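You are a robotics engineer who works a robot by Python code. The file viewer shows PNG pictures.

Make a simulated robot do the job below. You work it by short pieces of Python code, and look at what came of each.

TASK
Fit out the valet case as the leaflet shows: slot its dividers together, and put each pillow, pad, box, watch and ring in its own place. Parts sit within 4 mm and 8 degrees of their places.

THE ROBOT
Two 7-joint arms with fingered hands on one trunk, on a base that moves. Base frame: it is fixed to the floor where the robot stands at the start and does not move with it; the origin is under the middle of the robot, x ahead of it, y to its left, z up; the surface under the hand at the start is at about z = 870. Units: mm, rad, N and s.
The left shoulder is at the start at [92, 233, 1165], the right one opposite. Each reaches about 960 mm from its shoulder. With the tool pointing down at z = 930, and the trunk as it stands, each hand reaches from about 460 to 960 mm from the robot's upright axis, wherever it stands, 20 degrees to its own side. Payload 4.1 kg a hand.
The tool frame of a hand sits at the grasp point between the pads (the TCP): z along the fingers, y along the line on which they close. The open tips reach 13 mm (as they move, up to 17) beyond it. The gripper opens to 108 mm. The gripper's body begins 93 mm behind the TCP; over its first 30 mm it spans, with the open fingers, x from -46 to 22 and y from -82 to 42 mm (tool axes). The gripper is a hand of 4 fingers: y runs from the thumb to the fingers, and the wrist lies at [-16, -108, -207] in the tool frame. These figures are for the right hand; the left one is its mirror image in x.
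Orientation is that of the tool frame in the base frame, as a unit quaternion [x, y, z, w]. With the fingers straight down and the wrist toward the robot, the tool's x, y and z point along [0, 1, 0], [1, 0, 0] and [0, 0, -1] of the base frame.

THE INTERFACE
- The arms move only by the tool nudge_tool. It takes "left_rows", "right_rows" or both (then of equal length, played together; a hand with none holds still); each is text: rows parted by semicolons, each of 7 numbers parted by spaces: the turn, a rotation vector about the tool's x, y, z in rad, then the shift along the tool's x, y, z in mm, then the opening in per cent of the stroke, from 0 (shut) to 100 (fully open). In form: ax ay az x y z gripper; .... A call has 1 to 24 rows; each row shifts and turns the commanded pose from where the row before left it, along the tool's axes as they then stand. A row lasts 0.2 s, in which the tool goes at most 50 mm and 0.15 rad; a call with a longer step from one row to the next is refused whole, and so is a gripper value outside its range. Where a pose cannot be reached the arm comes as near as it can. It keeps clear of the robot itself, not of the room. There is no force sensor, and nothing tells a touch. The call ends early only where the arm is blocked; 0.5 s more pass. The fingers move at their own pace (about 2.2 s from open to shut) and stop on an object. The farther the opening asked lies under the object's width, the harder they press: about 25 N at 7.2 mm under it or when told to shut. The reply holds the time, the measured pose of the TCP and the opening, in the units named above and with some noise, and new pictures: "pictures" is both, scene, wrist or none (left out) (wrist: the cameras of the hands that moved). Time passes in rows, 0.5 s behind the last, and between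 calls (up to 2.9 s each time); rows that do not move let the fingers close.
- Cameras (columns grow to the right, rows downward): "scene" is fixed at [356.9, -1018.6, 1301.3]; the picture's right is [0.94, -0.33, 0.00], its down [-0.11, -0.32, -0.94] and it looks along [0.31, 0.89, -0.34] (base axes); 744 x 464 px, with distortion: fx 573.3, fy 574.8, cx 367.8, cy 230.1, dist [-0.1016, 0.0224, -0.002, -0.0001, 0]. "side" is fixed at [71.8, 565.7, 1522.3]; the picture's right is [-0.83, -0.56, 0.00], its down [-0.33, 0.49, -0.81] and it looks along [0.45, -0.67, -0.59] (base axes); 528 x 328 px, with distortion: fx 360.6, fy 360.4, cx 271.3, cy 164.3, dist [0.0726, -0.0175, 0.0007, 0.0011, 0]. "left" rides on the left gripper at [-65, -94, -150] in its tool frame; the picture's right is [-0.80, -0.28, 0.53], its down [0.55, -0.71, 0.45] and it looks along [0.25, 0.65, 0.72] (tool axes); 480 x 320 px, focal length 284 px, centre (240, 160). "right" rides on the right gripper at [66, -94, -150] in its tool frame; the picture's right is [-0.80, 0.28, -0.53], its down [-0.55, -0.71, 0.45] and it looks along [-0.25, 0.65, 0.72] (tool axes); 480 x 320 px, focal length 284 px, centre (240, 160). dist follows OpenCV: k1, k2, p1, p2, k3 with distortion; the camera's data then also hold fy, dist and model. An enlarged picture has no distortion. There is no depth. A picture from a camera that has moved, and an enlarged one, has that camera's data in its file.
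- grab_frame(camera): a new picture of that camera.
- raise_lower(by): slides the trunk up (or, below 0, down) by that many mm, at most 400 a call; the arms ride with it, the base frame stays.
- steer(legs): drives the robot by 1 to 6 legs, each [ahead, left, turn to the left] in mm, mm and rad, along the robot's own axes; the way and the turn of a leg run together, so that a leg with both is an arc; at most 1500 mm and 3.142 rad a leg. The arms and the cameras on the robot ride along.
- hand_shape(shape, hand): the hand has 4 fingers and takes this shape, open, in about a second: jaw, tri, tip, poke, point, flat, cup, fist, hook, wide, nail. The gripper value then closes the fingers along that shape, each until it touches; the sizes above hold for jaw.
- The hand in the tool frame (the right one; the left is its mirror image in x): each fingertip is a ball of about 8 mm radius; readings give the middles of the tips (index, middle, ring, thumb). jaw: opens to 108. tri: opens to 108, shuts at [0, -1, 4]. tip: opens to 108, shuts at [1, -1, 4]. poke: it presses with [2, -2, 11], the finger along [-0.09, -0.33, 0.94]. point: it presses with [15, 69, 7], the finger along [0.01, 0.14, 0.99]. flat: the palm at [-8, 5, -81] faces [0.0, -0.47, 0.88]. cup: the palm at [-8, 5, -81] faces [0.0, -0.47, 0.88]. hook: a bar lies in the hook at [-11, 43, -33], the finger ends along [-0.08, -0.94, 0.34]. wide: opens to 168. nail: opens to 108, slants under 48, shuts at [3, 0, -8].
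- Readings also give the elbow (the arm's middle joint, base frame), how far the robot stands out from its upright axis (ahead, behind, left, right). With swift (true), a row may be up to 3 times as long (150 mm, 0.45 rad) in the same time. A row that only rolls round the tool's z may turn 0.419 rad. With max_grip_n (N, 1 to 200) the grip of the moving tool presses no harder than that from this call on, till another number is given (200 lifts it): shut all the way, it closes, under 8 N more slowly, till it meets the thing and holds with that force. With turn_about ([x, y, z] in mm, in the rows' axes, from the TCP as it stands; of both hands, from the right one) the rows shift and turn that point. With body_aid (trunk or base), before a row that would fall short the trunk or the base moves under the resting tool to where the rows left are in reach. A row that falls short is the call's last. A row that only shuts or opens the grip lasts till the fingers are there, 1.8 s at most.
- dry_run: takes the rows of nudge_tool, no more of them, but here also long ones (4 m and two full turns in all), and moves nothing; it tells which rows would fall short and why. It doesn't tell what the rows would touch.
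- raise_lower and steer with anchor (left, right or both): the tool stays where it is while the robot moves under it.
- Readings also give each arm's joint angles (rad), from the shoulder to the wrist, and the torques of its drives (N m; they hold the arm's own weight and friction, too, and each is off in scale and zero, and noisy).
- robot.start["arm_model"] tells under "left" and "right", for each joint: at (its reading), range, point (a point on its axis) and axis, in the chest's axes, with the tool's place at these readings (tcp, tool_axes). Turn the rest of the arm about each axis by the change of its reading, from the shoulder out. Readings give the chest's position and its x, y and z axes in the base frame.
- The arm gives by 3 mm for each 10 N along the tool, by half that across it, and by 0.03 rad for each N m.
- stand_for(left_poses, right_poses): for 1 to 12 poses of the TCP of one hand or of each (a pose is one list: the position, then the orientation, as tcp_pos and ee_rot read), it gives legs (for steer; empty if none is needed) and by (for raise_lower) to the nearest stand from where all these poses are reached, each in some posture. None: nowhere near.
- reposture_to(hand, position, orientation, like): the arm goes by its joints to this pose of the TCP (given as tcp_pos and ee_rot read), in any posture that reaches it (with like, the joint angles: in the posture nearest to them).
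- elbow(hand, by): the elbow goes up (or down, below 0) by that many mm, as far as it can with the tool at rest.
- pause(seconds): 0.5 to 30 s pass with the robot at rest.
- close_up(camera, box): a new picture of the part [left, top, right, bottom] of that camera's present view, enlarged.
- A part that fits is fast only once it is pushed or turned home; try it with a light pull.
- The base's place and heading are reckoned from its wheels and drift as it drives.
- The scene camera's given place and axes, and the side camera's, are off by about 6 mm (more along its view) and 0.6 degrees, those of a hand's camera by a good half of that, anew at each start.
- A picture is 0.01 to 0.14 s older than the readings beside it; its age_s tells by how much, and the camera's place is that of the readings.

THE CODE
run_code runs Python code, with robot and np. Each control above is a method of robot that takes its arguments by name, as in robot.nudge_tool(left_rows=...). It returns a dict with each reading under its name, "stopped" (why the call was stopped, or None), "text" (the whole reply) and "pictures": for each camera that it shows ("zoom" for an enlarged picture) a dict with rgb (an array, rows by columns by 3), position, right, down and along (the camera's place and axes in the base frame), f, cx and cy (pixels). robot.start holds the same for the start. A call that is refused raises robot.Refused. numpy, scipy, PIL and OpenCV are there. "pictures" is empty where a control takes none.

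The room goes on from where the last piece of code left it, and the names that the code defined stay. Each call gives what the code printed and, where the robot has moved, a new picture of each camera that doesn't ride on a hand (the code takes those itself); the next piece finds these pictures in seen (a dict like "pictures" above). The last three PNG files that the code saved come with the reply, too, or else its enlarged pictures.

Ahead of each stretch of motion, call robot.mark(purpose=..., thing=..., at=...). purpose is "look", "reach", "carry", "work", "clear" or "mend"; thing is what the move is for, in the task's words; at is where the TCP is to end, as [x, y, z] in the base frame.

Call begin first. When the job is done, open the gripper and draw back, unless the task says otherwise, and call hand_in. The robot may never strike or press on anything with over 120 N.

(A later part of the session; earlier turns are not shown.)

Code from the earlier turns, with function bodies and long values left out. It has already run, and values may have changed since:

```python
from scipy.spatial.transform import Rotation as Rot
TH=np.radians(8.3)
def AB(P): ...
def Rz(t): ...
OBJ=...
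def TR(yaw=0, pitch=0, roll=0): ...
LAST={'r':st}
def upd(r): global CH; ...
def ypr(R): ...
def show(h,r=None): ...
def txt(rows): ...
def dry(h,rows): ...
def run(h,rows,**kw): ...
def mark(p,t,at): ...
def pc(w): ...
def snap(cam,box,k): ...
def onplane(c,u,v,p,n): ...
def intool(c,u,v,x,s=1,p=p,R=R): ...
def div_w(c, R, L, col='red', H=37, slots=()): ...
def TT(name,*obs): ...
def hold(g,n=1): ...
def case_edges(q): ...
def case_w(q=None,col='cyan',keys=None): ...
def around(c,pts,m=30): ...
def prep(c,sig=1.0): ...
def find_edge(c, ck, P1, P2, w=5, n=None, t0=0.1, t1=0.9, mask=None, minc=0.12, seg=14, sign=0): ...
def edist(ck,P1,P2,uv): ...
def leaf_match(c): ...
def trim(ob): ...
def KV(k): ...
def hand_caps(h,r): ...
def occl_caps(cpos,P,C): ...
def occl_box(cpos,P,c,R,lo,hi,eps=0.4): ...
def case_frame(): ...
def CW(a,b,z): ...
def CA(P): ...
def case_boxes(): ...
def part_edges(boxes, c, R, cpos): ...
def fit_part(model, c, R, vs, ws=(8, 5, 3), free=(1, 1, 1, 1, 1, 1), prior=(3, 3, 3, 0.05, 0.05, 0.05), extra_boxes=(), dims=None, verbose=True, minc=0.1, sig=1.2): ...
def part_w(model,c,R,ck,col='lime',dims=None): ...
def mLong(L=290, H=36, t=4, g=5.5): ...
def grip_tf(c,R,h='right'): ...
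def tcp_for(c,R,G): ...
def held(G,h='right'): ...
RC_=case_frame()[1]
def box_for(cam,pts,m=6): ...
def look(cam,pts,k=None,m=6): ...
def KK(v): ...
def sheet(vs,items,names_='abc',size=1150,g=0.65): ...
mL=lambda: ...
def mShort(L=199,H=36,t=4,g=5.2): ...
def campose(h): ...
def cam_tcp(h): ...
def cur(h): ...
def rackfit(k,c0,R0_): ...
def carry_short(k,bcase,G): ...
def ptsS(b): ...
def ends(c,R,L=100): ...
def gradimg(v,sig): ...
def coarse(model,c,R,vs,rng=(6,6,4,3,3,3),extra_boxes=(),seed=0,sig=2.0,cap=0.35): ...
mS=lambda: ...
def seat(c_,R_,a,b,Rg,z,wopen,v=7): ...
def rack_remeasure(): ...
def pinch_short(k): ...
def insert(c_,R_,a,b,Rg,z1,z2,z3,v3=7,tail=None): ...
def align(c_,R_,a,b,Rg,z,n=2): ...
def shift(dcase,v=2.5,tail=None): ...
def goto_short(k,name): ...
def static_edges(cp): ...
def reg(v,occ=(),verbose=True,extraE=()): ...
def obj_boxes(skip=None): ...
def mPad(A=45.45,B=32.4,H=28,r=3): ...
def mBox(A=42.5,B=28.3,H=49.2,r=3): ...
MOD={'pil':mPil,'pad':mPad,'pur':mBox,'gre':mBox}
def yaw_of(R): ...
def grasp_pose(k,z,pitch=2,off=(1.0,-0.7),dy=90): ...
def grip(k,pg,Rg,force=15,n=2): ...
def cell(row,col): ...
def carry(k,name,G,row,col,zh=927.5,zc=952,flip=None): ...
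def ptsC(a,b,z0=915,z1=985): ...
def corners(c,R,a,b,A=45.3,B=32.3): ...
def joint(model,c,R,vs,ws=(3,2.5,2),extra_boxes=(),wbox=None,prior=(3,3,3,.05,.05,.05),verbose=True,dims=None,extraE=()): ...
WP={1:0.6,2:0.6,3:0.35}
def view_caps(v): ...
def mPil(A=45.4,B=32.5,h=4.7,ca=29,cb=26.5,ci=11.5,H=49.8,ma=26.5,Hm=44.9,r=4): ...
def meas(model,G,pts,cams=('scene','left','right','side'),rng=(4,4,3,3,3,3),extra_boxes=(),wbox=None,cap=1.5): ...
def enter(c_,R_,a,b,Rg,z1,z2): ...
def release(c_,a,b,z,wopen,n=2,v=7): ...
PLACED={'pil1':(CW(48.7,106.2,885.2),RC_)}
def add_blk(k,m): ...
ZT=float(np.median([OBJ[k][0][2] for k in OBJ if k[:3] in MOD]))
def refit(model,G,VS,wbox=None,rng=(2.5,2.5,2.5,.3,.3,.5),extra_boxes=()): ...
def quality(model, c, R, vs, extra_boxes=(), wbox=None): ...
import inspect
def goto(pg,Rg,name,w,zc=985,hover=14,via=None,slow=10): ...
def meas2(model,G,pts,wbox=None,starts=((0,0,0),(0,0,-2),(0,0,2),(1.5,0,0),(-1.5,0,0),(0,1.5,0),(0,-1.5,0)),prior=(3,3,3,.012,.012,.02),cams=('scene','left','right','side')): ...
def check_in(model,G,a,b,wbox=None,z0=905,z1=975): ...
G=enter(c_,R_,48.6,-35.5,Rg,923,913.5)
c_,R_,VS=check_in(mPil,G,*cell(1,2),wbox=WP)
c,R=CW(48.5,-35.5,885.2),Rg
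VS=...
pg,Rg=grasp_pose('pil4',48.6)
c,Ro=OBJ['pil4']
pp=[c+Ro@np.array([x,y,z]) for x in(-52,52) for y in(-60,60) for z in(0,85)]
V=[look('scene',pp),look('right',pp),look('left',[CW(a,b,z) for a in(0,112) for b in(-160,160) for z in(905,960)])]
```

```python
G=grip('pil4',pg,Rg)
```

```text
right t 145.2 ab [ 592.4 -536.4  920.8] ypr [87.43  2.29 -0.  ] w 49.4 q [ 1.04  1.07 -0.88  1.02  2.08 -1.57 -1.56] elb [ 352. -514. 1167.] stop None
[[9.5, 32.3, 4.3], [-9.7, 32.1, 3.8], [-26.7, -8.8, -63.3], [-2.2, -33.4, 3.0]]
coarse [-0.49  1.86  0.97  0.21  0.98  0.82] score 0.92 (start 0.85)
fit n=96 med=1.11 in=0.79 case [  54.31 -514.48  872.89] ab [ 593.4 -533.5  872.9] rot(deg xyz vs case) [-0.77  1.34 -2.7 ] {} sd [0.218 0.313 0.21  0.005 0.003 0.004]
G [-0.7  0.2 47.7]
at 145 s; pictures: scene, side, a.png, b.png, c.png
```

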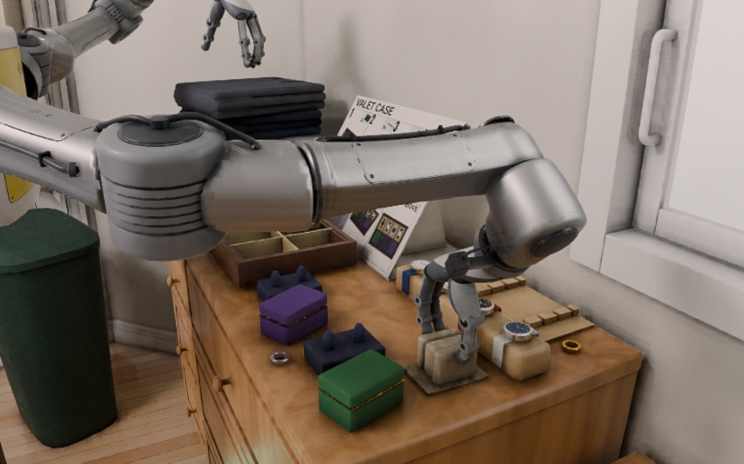

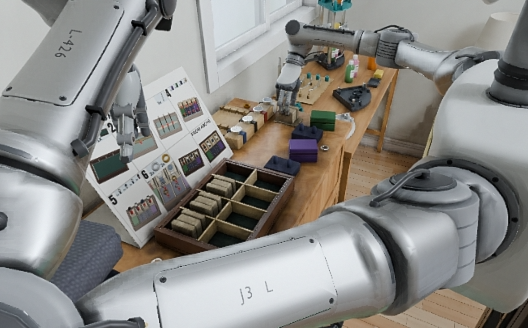

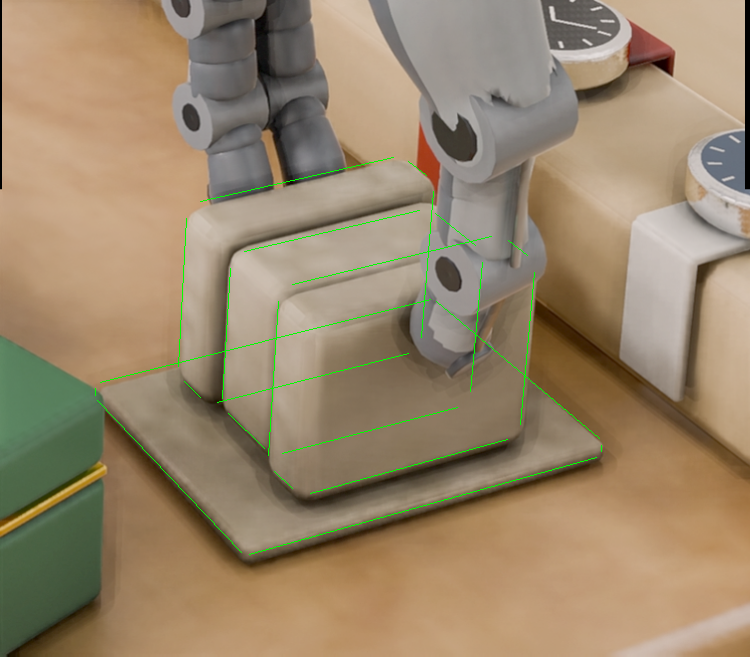

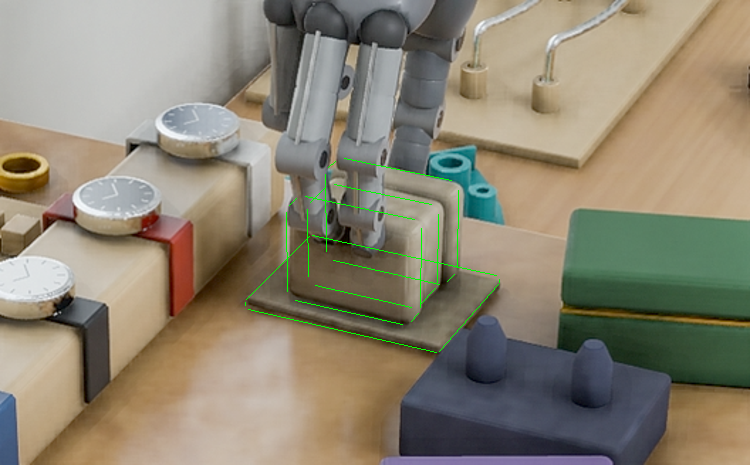

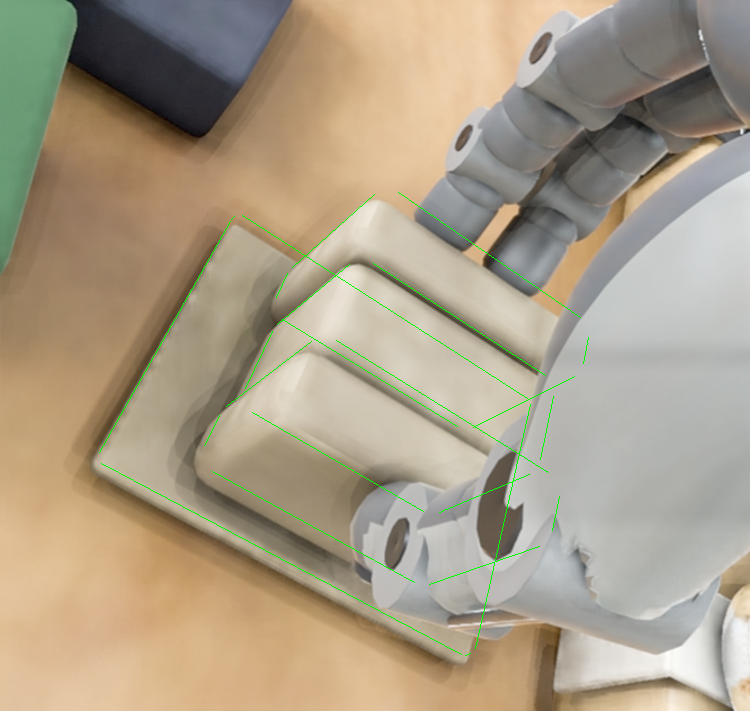

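```python
c,Ro=OBJ.pop('pil4'); G=grip_tf(c,Ro); print(G[0])
G=(np.array([G[0][0],-1.6,47.8]),Rot.from_rotvec([np.radians(0),0,0]).as_matrix()@G[1])
Rg=carry('pil4','pillow',G,1,3,zh=926.5)
c_,R_,VS=meas2(mPil,G,ptsC(*cell(1,3),905,985),wbox=WP,starts=((0,0,0),(0,0,-1.5),(1.5,0,0),(-1.5,0,0),(0,1.5,0),(0,-1.5,0)))
sheet(VS[:3],lambda ck:part_w(mPil,c_,R_,ck))
```

```text
[-1.30943806 -1.19732935 48.3770062 ]
[ 581.5 -126.   974.3] [90.6  2.3  0. ]
18 every row is in reach

right t 150.0 ab [ 583.8 -126.4  973.4] ypr [90.31  2.28 -0.29] w 47.9 q [ 1.2   0.83 -1.07  1.83  1.8  -1.07 -0.6 ] elb [ 416. -429. 1176.] stop None
pred [  50.51 -106.63  925.76] [-0.03 -0.3  -0.22]
(0, 0, 0) [  50.45 -106.82  924.87] [ 0.1  -0.59 -0.28] 1.64 {'scene': 1.15, 'left': 2.09, 'right': 2.05, 'side': 1.39}
(0, 0, -1.5) [  50.52 -107.14  924.74] [-0.11 -0.66 -0.25] 1.748 {'scene': 1.19, 'left': 2.02, 'right': 2.54, 'side': 1.4}
(1.5, 0, 0) [  52.89 -106.14  925.78] [ 0.13 -1.78  0.34] 0.636 {'scene': 0.49, 'left': 1.01, 'right': 0.49, 'side': 0.58}
(-1.5, 0, 0) [  49.85 -106.15  925.59] [ 0.16 -0.56 -0.34] 1.191 {'scene': 0.84, 'left': 2.06, 'right': 0.44, 'side': 1.46}
(0, 1.5, 0) [  50.11 -105.98  926.34] [-0.5  -0.07 -0.8 ] 1.256 {'scene': 0.82, 'left': 1.88, 'right': 1.45, 'side': 0.99}
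(0, -1.5, 0) [  50.22 -107.5   925.5 ] [ 0.65 -0.35 -0.16] 1.639 {'scene': 0.97, 'left': 1.87, 'right': 2.56, 'side': 1.32}
joint [  50.52 -107.14  924.74] [-0.12 -0.67 -0.25] {'scene': (61, 0.54), 'left': (53, 0.46), 'right': (65, 0.26), 'side': (42, 0.61)} {'left': (350, [0.4, -0.9, -0.0]), 'right': (226, [1.4, -1.1, 0.4])} {}
at 150 s; pictures: scene, side, a.png, b.png, c.png
```

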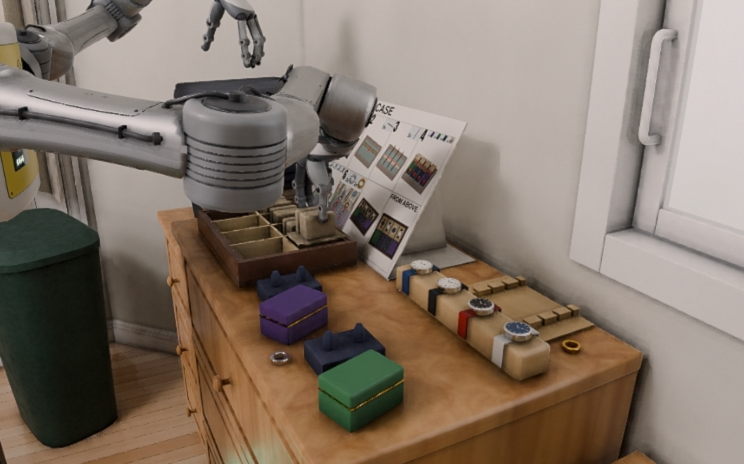

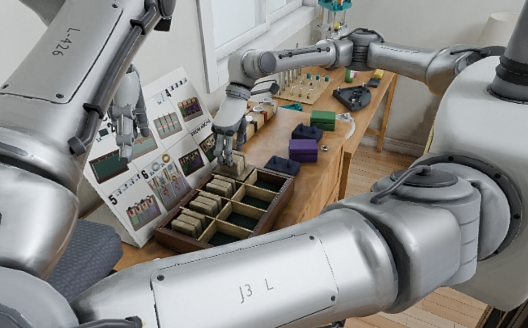

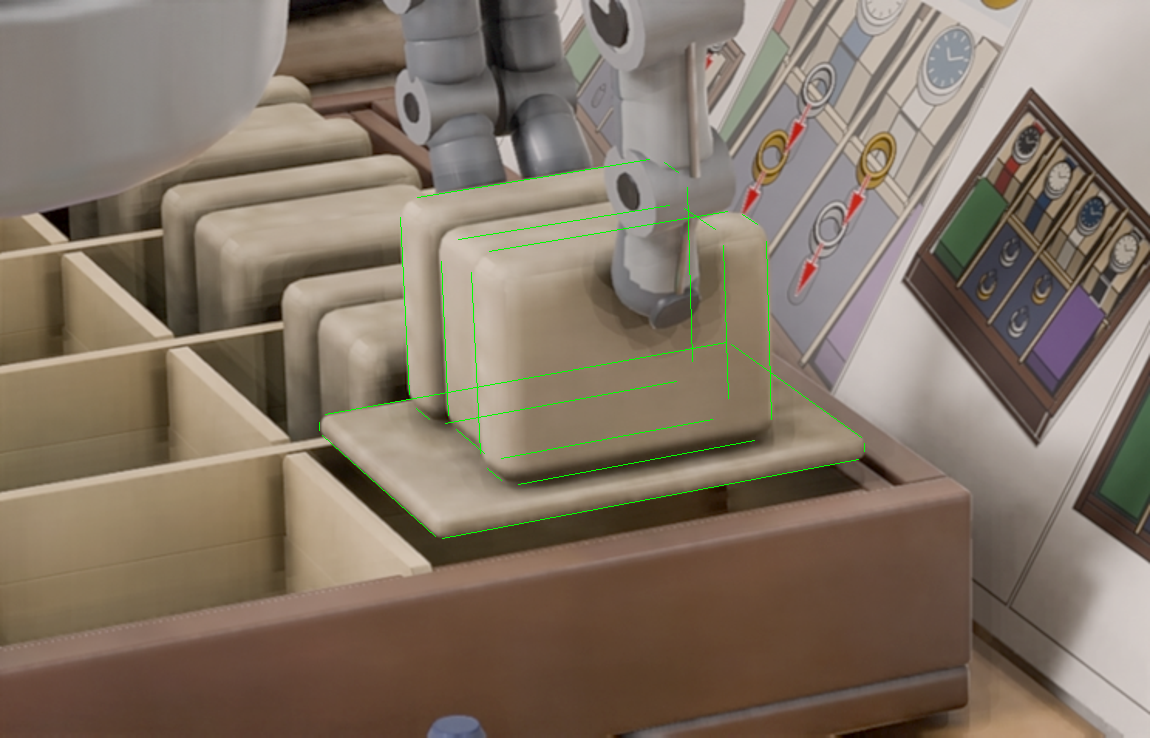

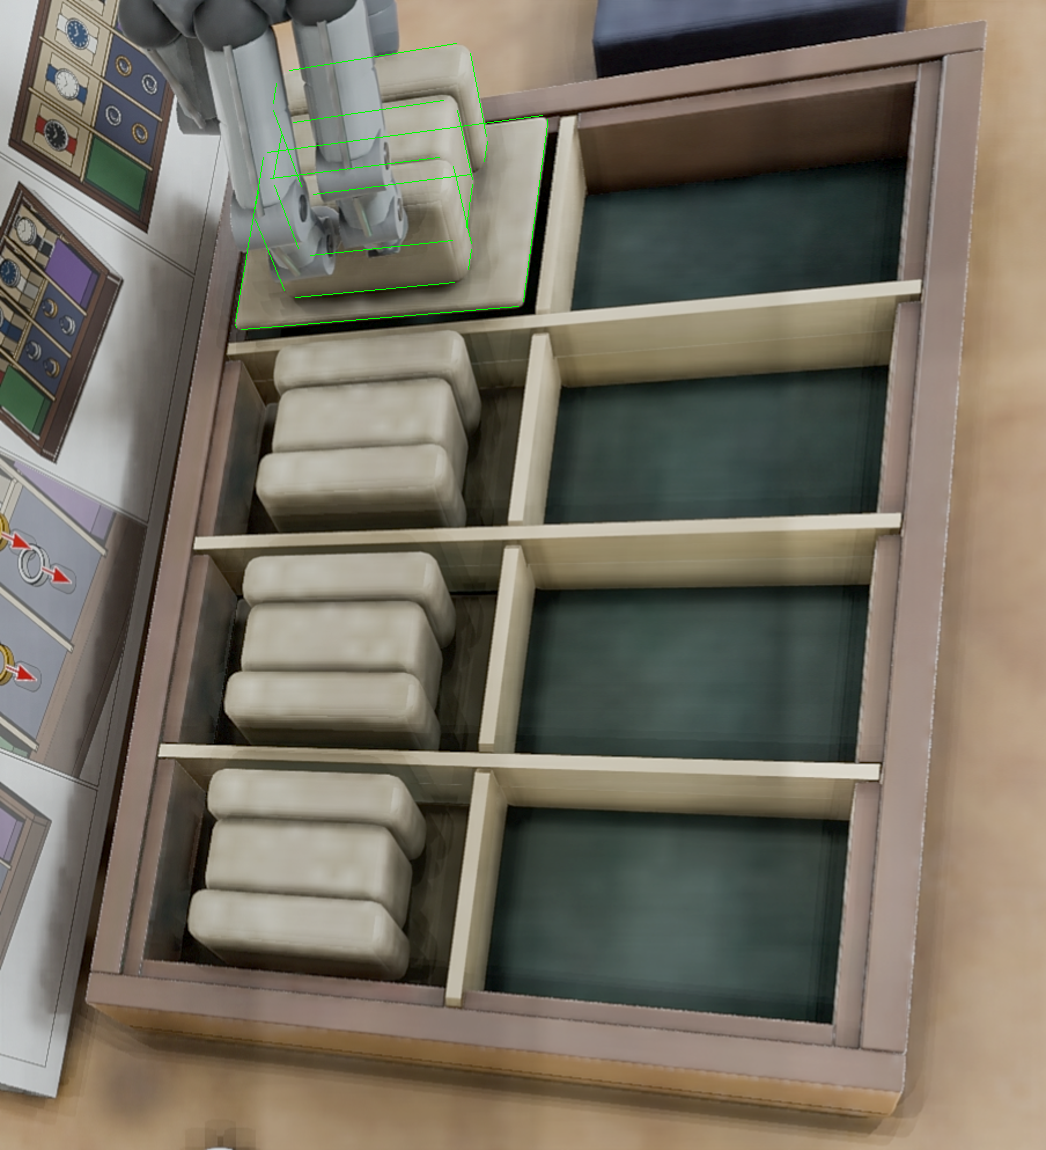

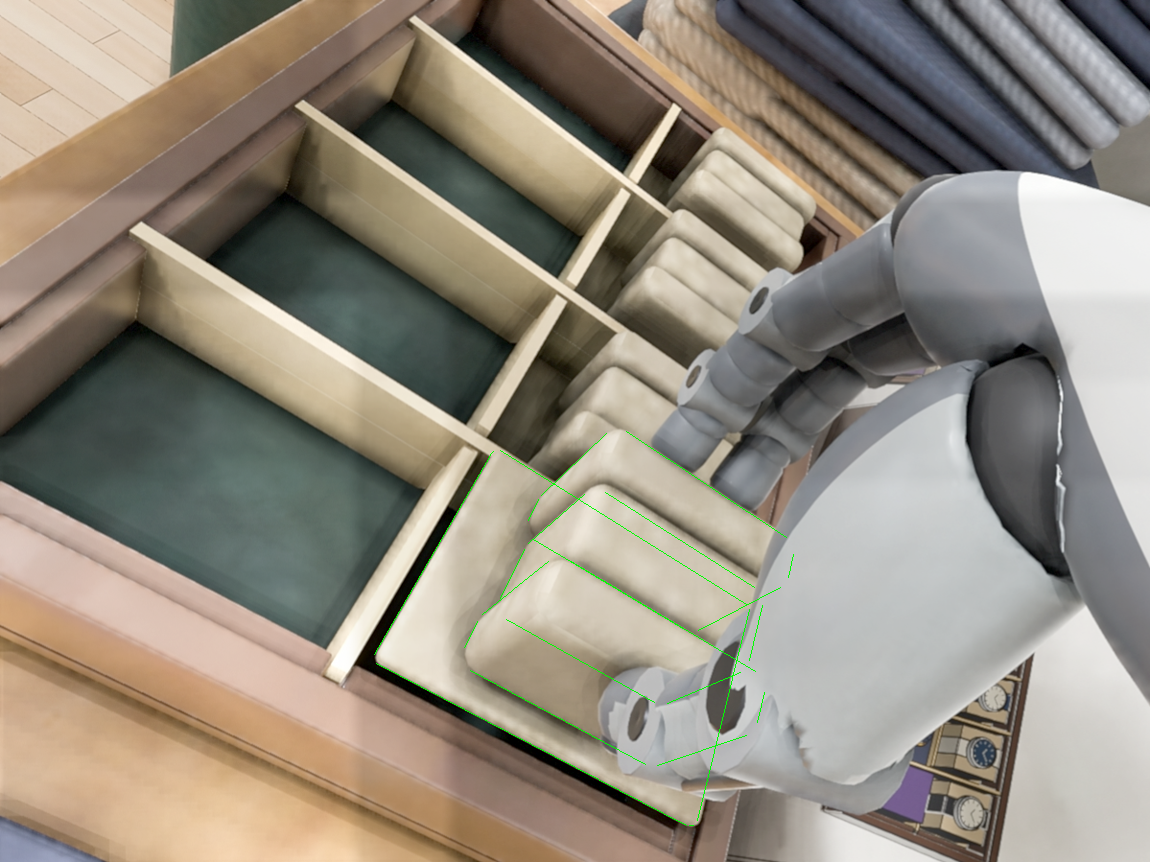

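```python
G=enter(c_,R_,48.6,-106.5,Rg,923,913.5)
c_,R_,VS=check_in(mPil,G,*cell(1,3),wbox=WP)
```

```text
right t 151.5 ab [ 580.8 -126.8  963.1] ypr [90.64  2.45  0.5 ] w 47.8 q [ 1.19  0.82 -1.07  1.82  1.81 -1.07 -0.62] elb [ 415. -429. 1168.] stop None
pred [  47.87 -106.5   914.11]
joint [  48.31 -106.34  913.67] [0.23 0.06 0.23] {'scene': (51, 0.8), 'left': (33, 0.55), 'right': (34, 0.51), 'side': (27, 0.76)} {'left': (355, [0.2, -1.1, 0.0]), 'right': (232, [1.1, -0.5, -0.0])} {}
(1.4749527602109427, {'scene': 1.26, 'left': 1.39, 'right': 1.99, 'side': 1.24})
at 152 s; pictures: scene, side, a.png, b.png, c.png
```

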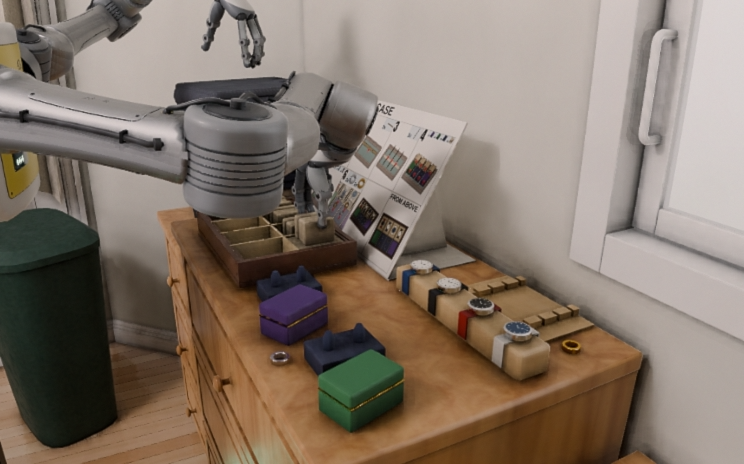

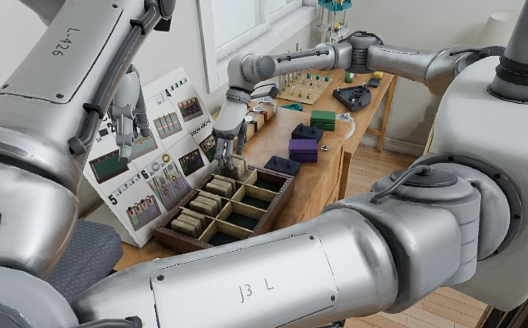

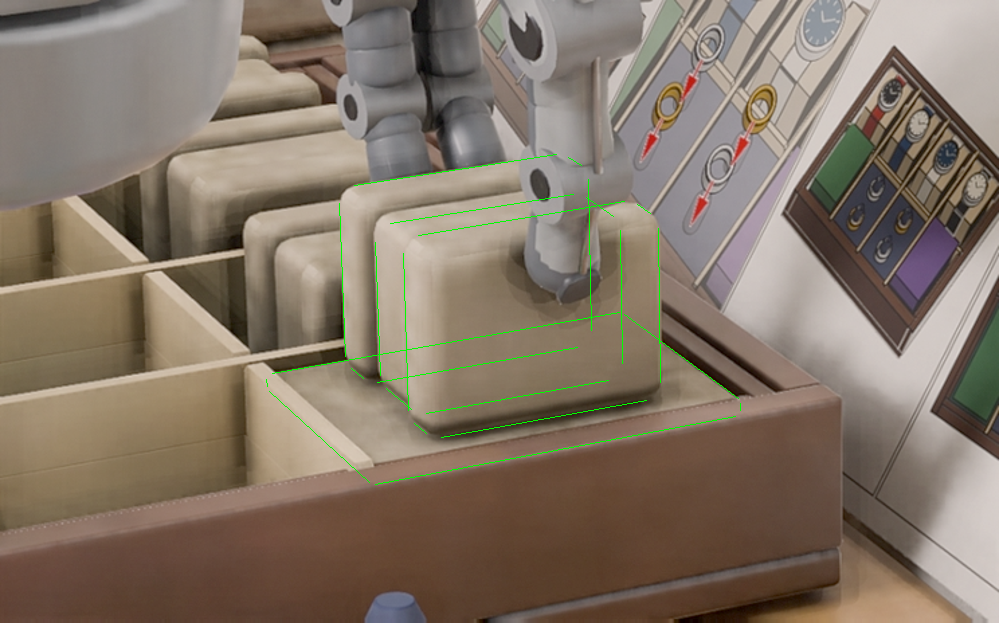

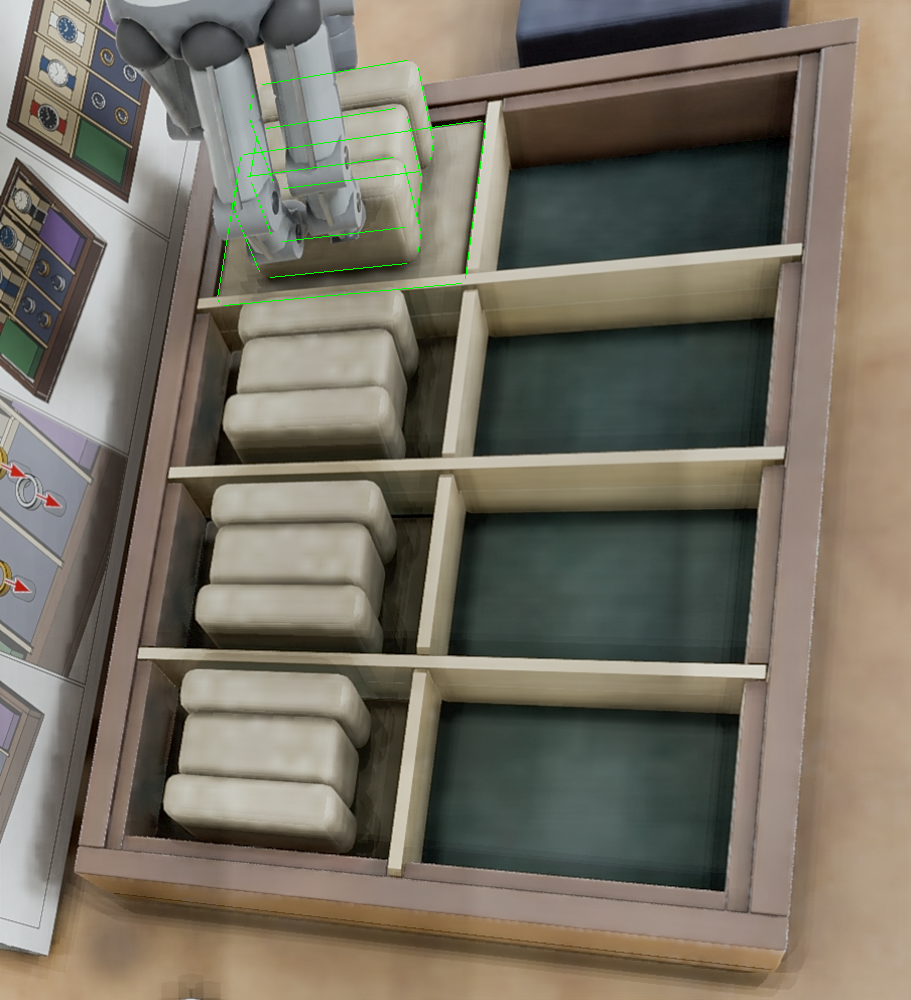

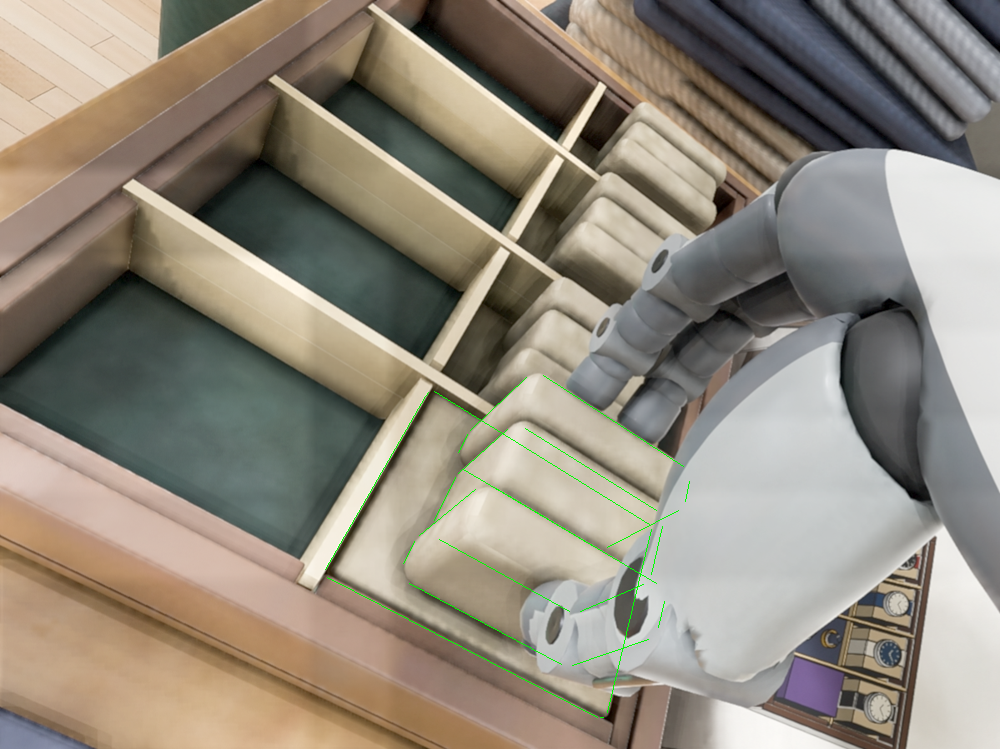

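```python
release(c_,48.4,-106.7,888.0,54)
print(LAST['r']['right_fingertips'])
c,R=CW(48.5,-106.5,885.2),Rg
VS=[look('scene',ptsC(48.5,-106.5,905,975)),look('left',[CW(a,b,z) for a in(0,112) for b in(-160,0) for z in(905,960)]),look('side',ptsC(48.5,-70,905,975))]
sheet(VS,lambda ck:part_w(mPil,c,R,ck),size=700)
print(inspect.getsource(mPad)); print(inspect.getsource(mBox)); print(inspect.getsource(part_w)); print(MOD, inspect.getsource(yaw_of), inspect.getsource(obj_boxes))
```

```text
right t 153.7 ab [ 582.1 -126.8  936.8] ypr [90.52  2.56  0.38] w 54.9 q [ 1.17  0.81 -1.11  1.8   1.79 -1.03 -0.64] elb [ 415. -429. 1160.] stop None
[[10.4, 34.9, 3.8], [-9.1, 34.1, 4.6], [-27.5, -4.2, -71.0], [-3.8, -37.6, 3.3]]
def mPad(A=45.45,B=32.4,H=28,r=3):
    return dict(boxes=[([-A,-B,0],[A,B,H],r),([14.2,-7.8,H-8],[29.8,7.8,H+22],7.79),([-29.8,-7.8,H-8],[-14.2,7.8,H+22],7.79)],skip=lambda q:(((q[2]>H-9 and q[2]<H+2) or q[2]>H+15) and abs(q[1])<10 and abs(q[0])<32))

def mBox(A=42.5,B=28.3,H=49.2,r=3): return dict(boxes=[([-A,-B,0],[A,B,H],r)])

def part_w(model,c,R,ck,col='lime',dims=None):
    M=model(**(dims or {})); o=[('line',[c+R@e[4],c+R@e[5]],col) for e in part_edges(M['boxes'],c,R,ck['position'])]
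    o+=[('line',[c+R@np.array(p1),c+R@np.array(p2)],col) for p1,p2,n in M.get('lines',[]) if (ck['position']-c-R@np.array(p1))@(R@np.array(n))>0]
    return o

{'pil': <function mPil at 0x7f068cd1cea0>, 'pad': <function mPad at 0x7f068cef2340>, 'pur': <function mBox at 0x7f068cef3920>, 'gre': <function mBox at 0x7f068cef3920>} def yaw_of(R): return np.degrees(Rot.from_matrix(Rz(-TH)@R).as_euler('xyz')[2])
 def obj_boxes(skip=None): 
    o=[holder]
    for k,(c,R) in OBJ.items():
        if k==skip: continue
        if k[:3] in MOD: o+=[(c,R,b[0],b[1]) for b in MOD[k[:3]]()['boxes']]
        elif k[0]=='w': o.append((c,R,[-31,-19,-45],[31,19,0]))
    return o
at 154 s; pictures: scene, side, a.png, b.png, c.png
```

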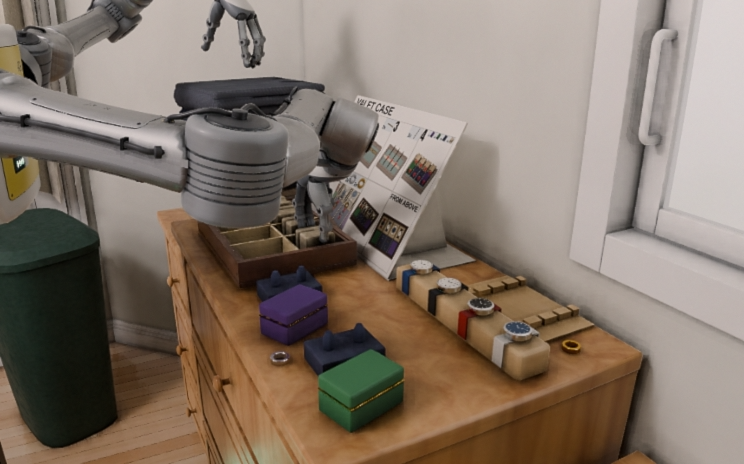

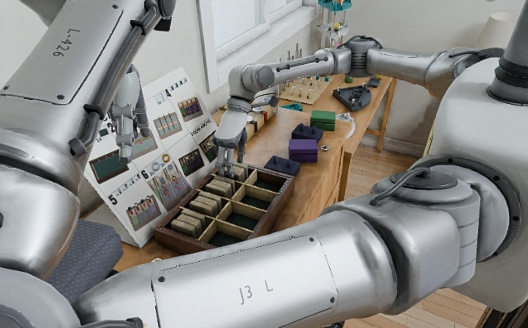

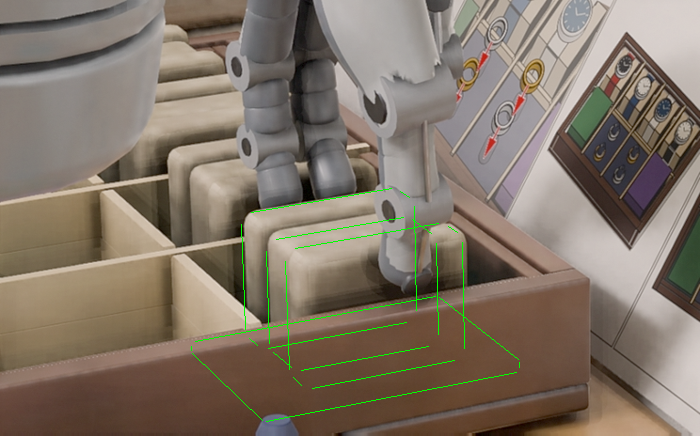

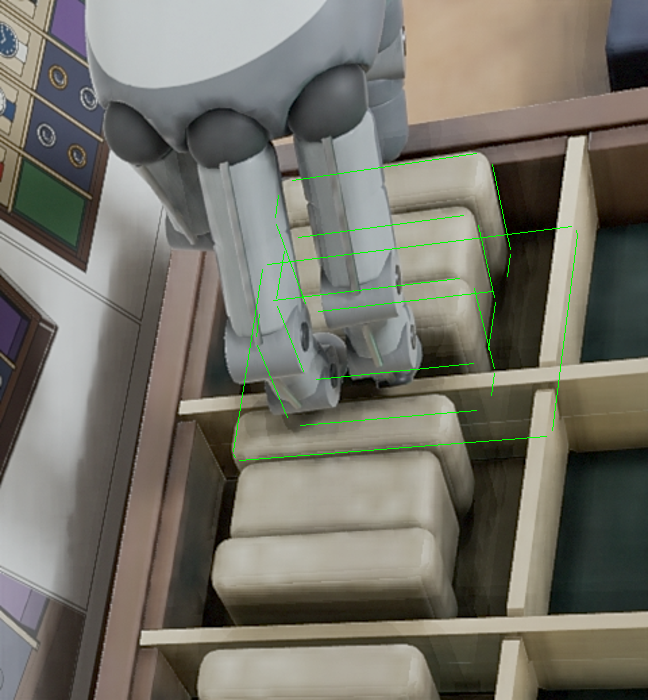

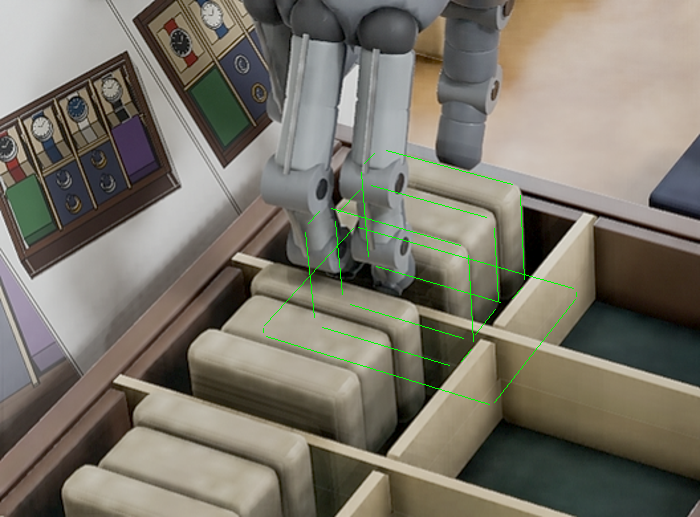

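```python
PLACED['pil4']=(CW(48.5,-106.5,885.2),RC_.copy()); add_blk('pil4',mPil)
def peg_pose(k,z=42.5):
    c,Ro=OBJ[k]; y=yaw_of(Ro); y=(y+90)%180-90; Rg=TR(y+90,2)
    e=Rz(TH+np.radians(y))[:,0]; return np.array([c[0],c[1],ZT+z])+22*e+TR(y+90)@np.array([0,0.5,0]),Rg
pg,Rg=peg_pose('pad1'); print(AB(pg),ypr(Rg),ZT,AB(OBJ['pad1'][0]))
ok=goto(pg,Rg,'pad',28,zc=975,hover=16)
c,Ro=OBJ['pad1']; pp=[c+Ro@np.array([x,y,z]) for x in(-52,52) for y in(-45,45) for z in(0,85)]
V=[look('scene',pp),look('right',pp),look('side',pp)]
print(LAST['r']['right_fingertips'])
sheet(V,lambda ck:part_w(mPad,c,Ro,ck),size=900)
```

```text
[ 511.70884497 -239.82379761  914.62659135] [ 8.98539917e+01  2.00000000e+00 -1.70290308e-18] 872.1265913453904 [ 489.70764225 -240.2677329   871.98950171]
10 every row is in reach

right t 156.2 ab [ 510.3 -241.4  931.5] ypr [90.07  2.08  0.19] w 27.6 q [ 1.01  1.12 -1.03  2.02  1.87 -1.03 -0.76] elb [ 335. -527. 1169.] stop None
err [-0.2 -0.7  0.6]
[[8.9, 21.2, 3.9], [-8.7, 21.1, 3.8], [-27.2, -7.0, -60.2], [-1.3, -22.5, 2.9]]
at 156 s; pictures: scene, side, a.png, b.png, c.png
```

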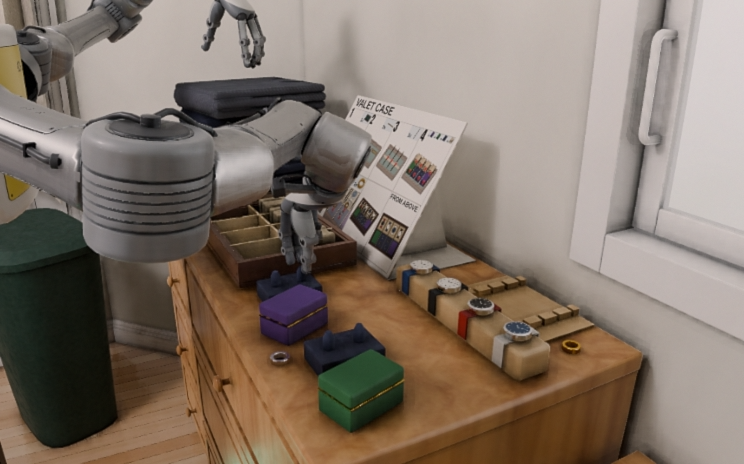

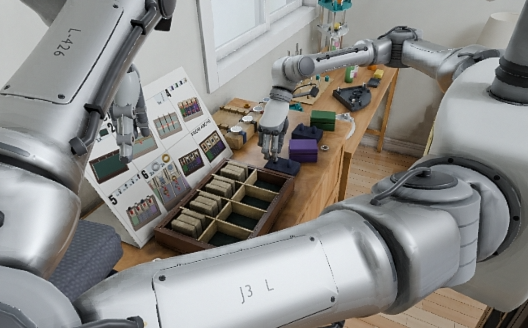

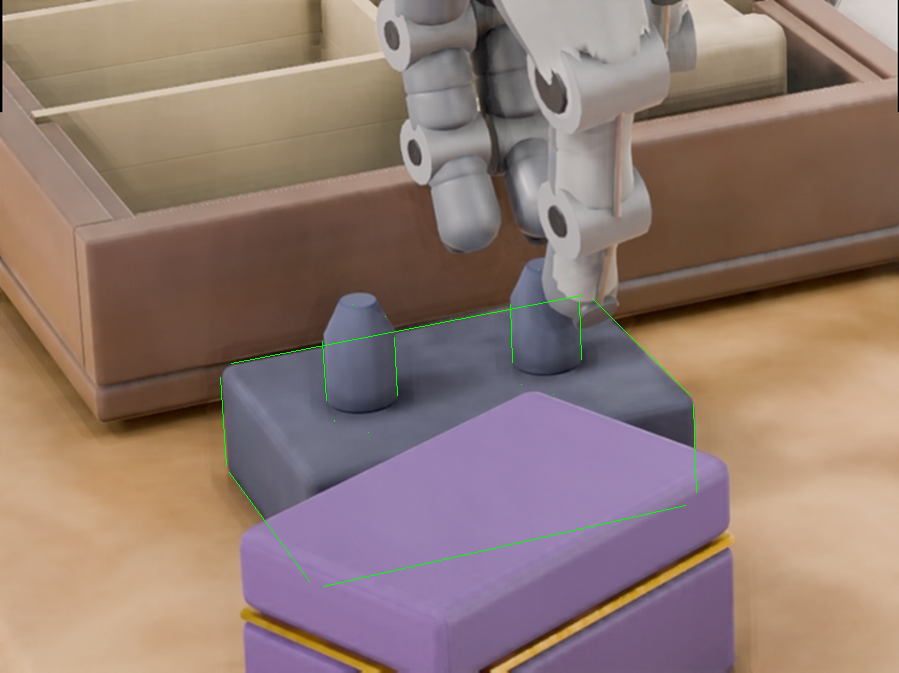

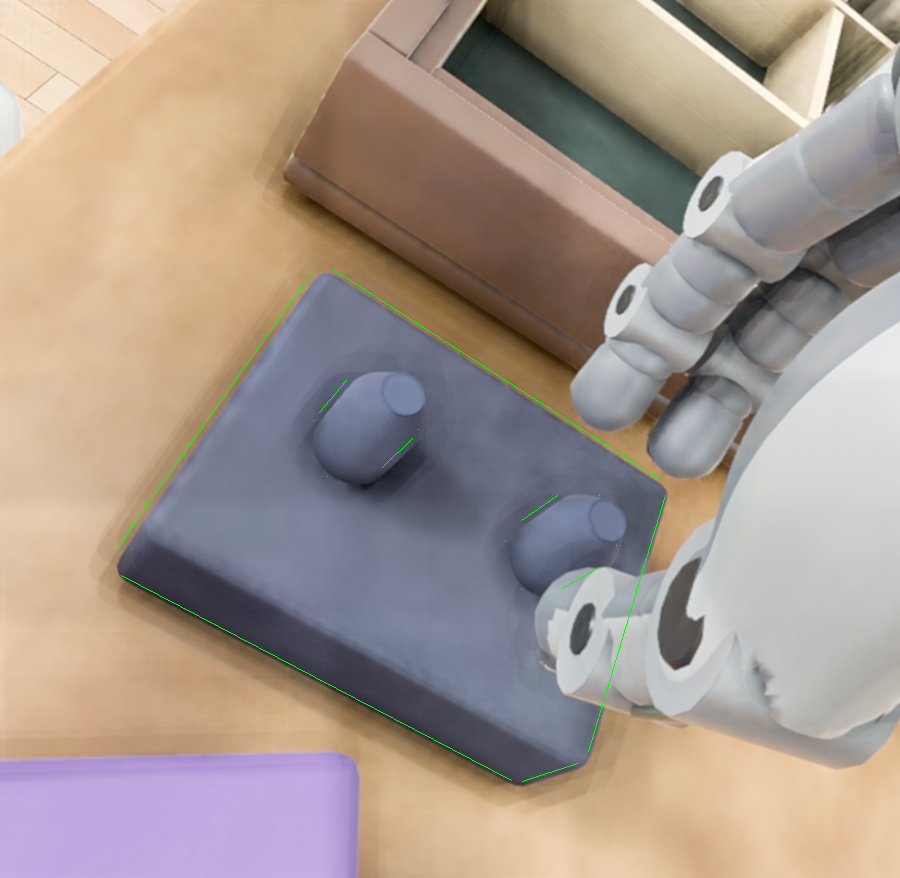

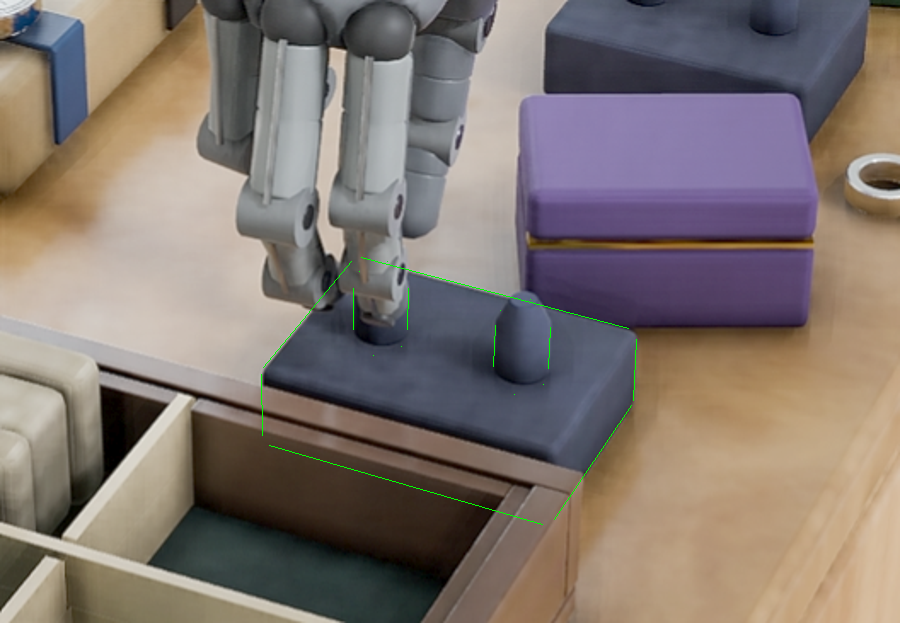

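```python
def peg_pose(k,z=42.3):
    c,Ro=OBJ[k]; y=yaw_of(Ro); y=(y+90)%180-90; Rg=TR(y+90,2)
    e=Rz(TH+np.radians(y))[:,0]; return np.array([c[0],c[1],ZT+z])+22*e+TR(y+90)@np.array([0,-0.9,0]),Rg
pg,Rg=peg_pose('pad1')
G=grip('pad1',pg,Rg,force=15)
```

```text
right t 159.4 ab [ 511.  -240.9  914. ] ypr [89.5   1.82 -0.24] w 5.1 q [ 0.99  1.11 -1.04  2.02  1.83 -1.01 -0.76] elb [ 335. -526. 1161.] stop None
[[9.4, 10.1, 3.8], [-10.6, 8.6, 5.0], [-27.4, -6.4, -68.9], [-0.8, -14.1, 3.2]]
coarse [-0.59  0.69  0.16 -0.72  0.99 -3.96] score 0.97 (start 0.89)
fit n=31 med=0.21 in=1.00 case [ -45.91 -218.85  871.63] ab [ 489.7 -239.1  871.6] rot(deg xyz vs case) [-0.02  0.18 -3.8 ] {} sd [0.147 0.317 0.165 0.012 0.006 0.007]
G [21.9  0.2 41.6]
at 159 s; pictures: scene, side, a.png, b.png, c.png
```

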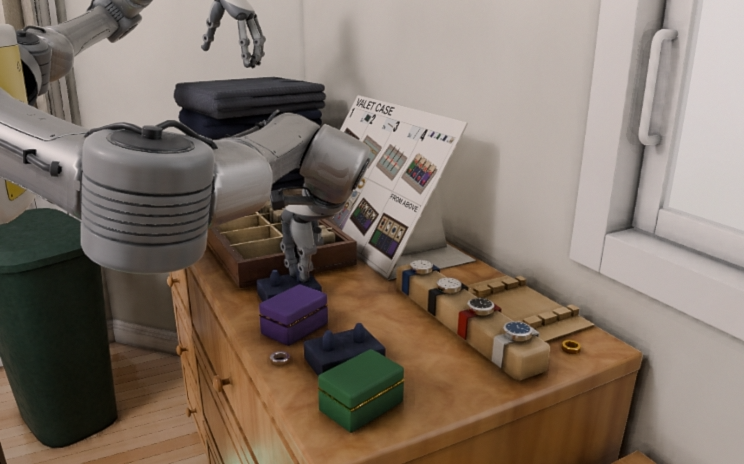

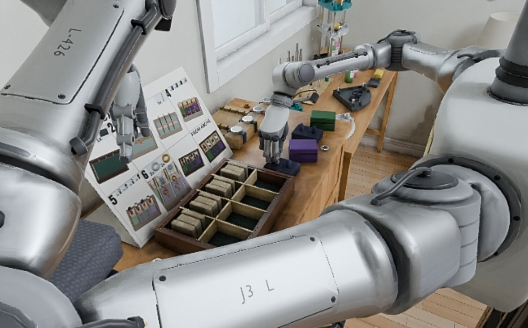

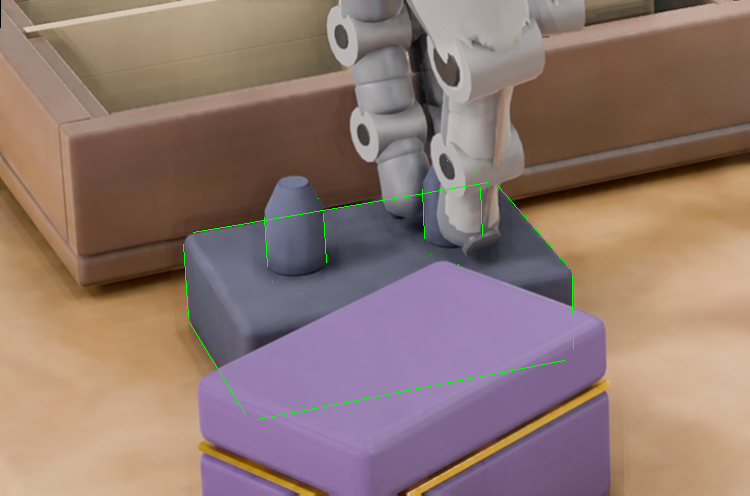

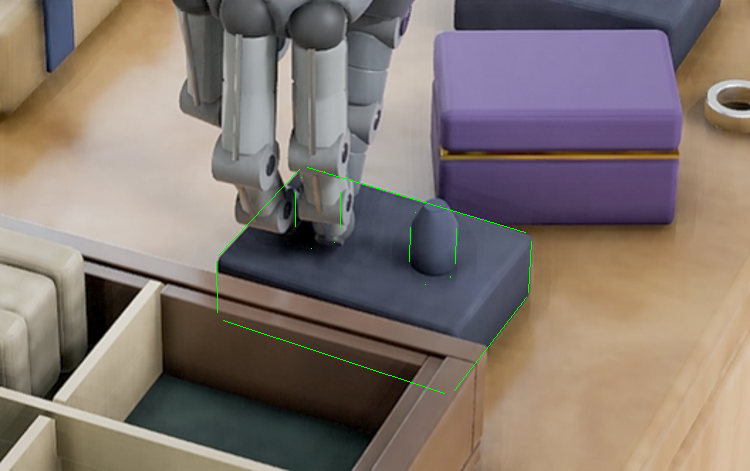

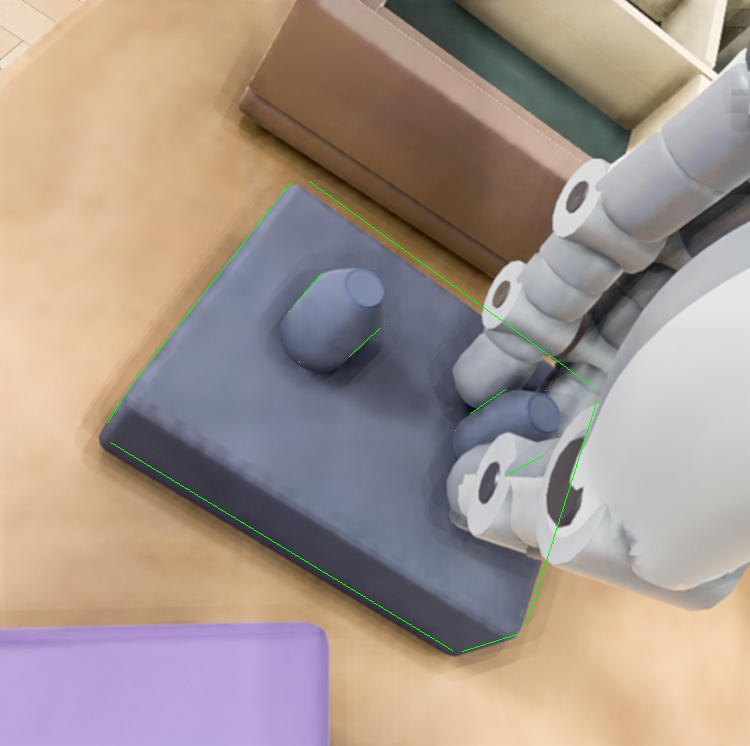

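```python
OBJ.pop('pad1')
Rg=carry('pad1','pad',G,-1,1,zh=934,zc=950)
c,R=held(G); print(CA(c))
pp=ptsC(*cell(-1,1),905,990)
V=[look('scene',pp),look('left',pp),snap('right',[0,20,400,320],3)]
sheet(V,lambda ck:part_w(mPad,c,R,ck),size=900)
```

```text
[505.8  14.9 975.7] [93.4  1.8 -0.4]
13 every row is in reach

right t 162.5 ab [506.1  15.7 977. ] ypr [93.65  1.94 -0.2 ] w 5.2 q [ 1.3   0.64 -1.18  2.03  1.56 -0.98 -0.2 ] elb [ 454. -356. 1166.] stop None
[-47.92819106  36.22122912 934.90556288]
at 162 s; pictures: scene, side, a.png, b.png, c.png
```

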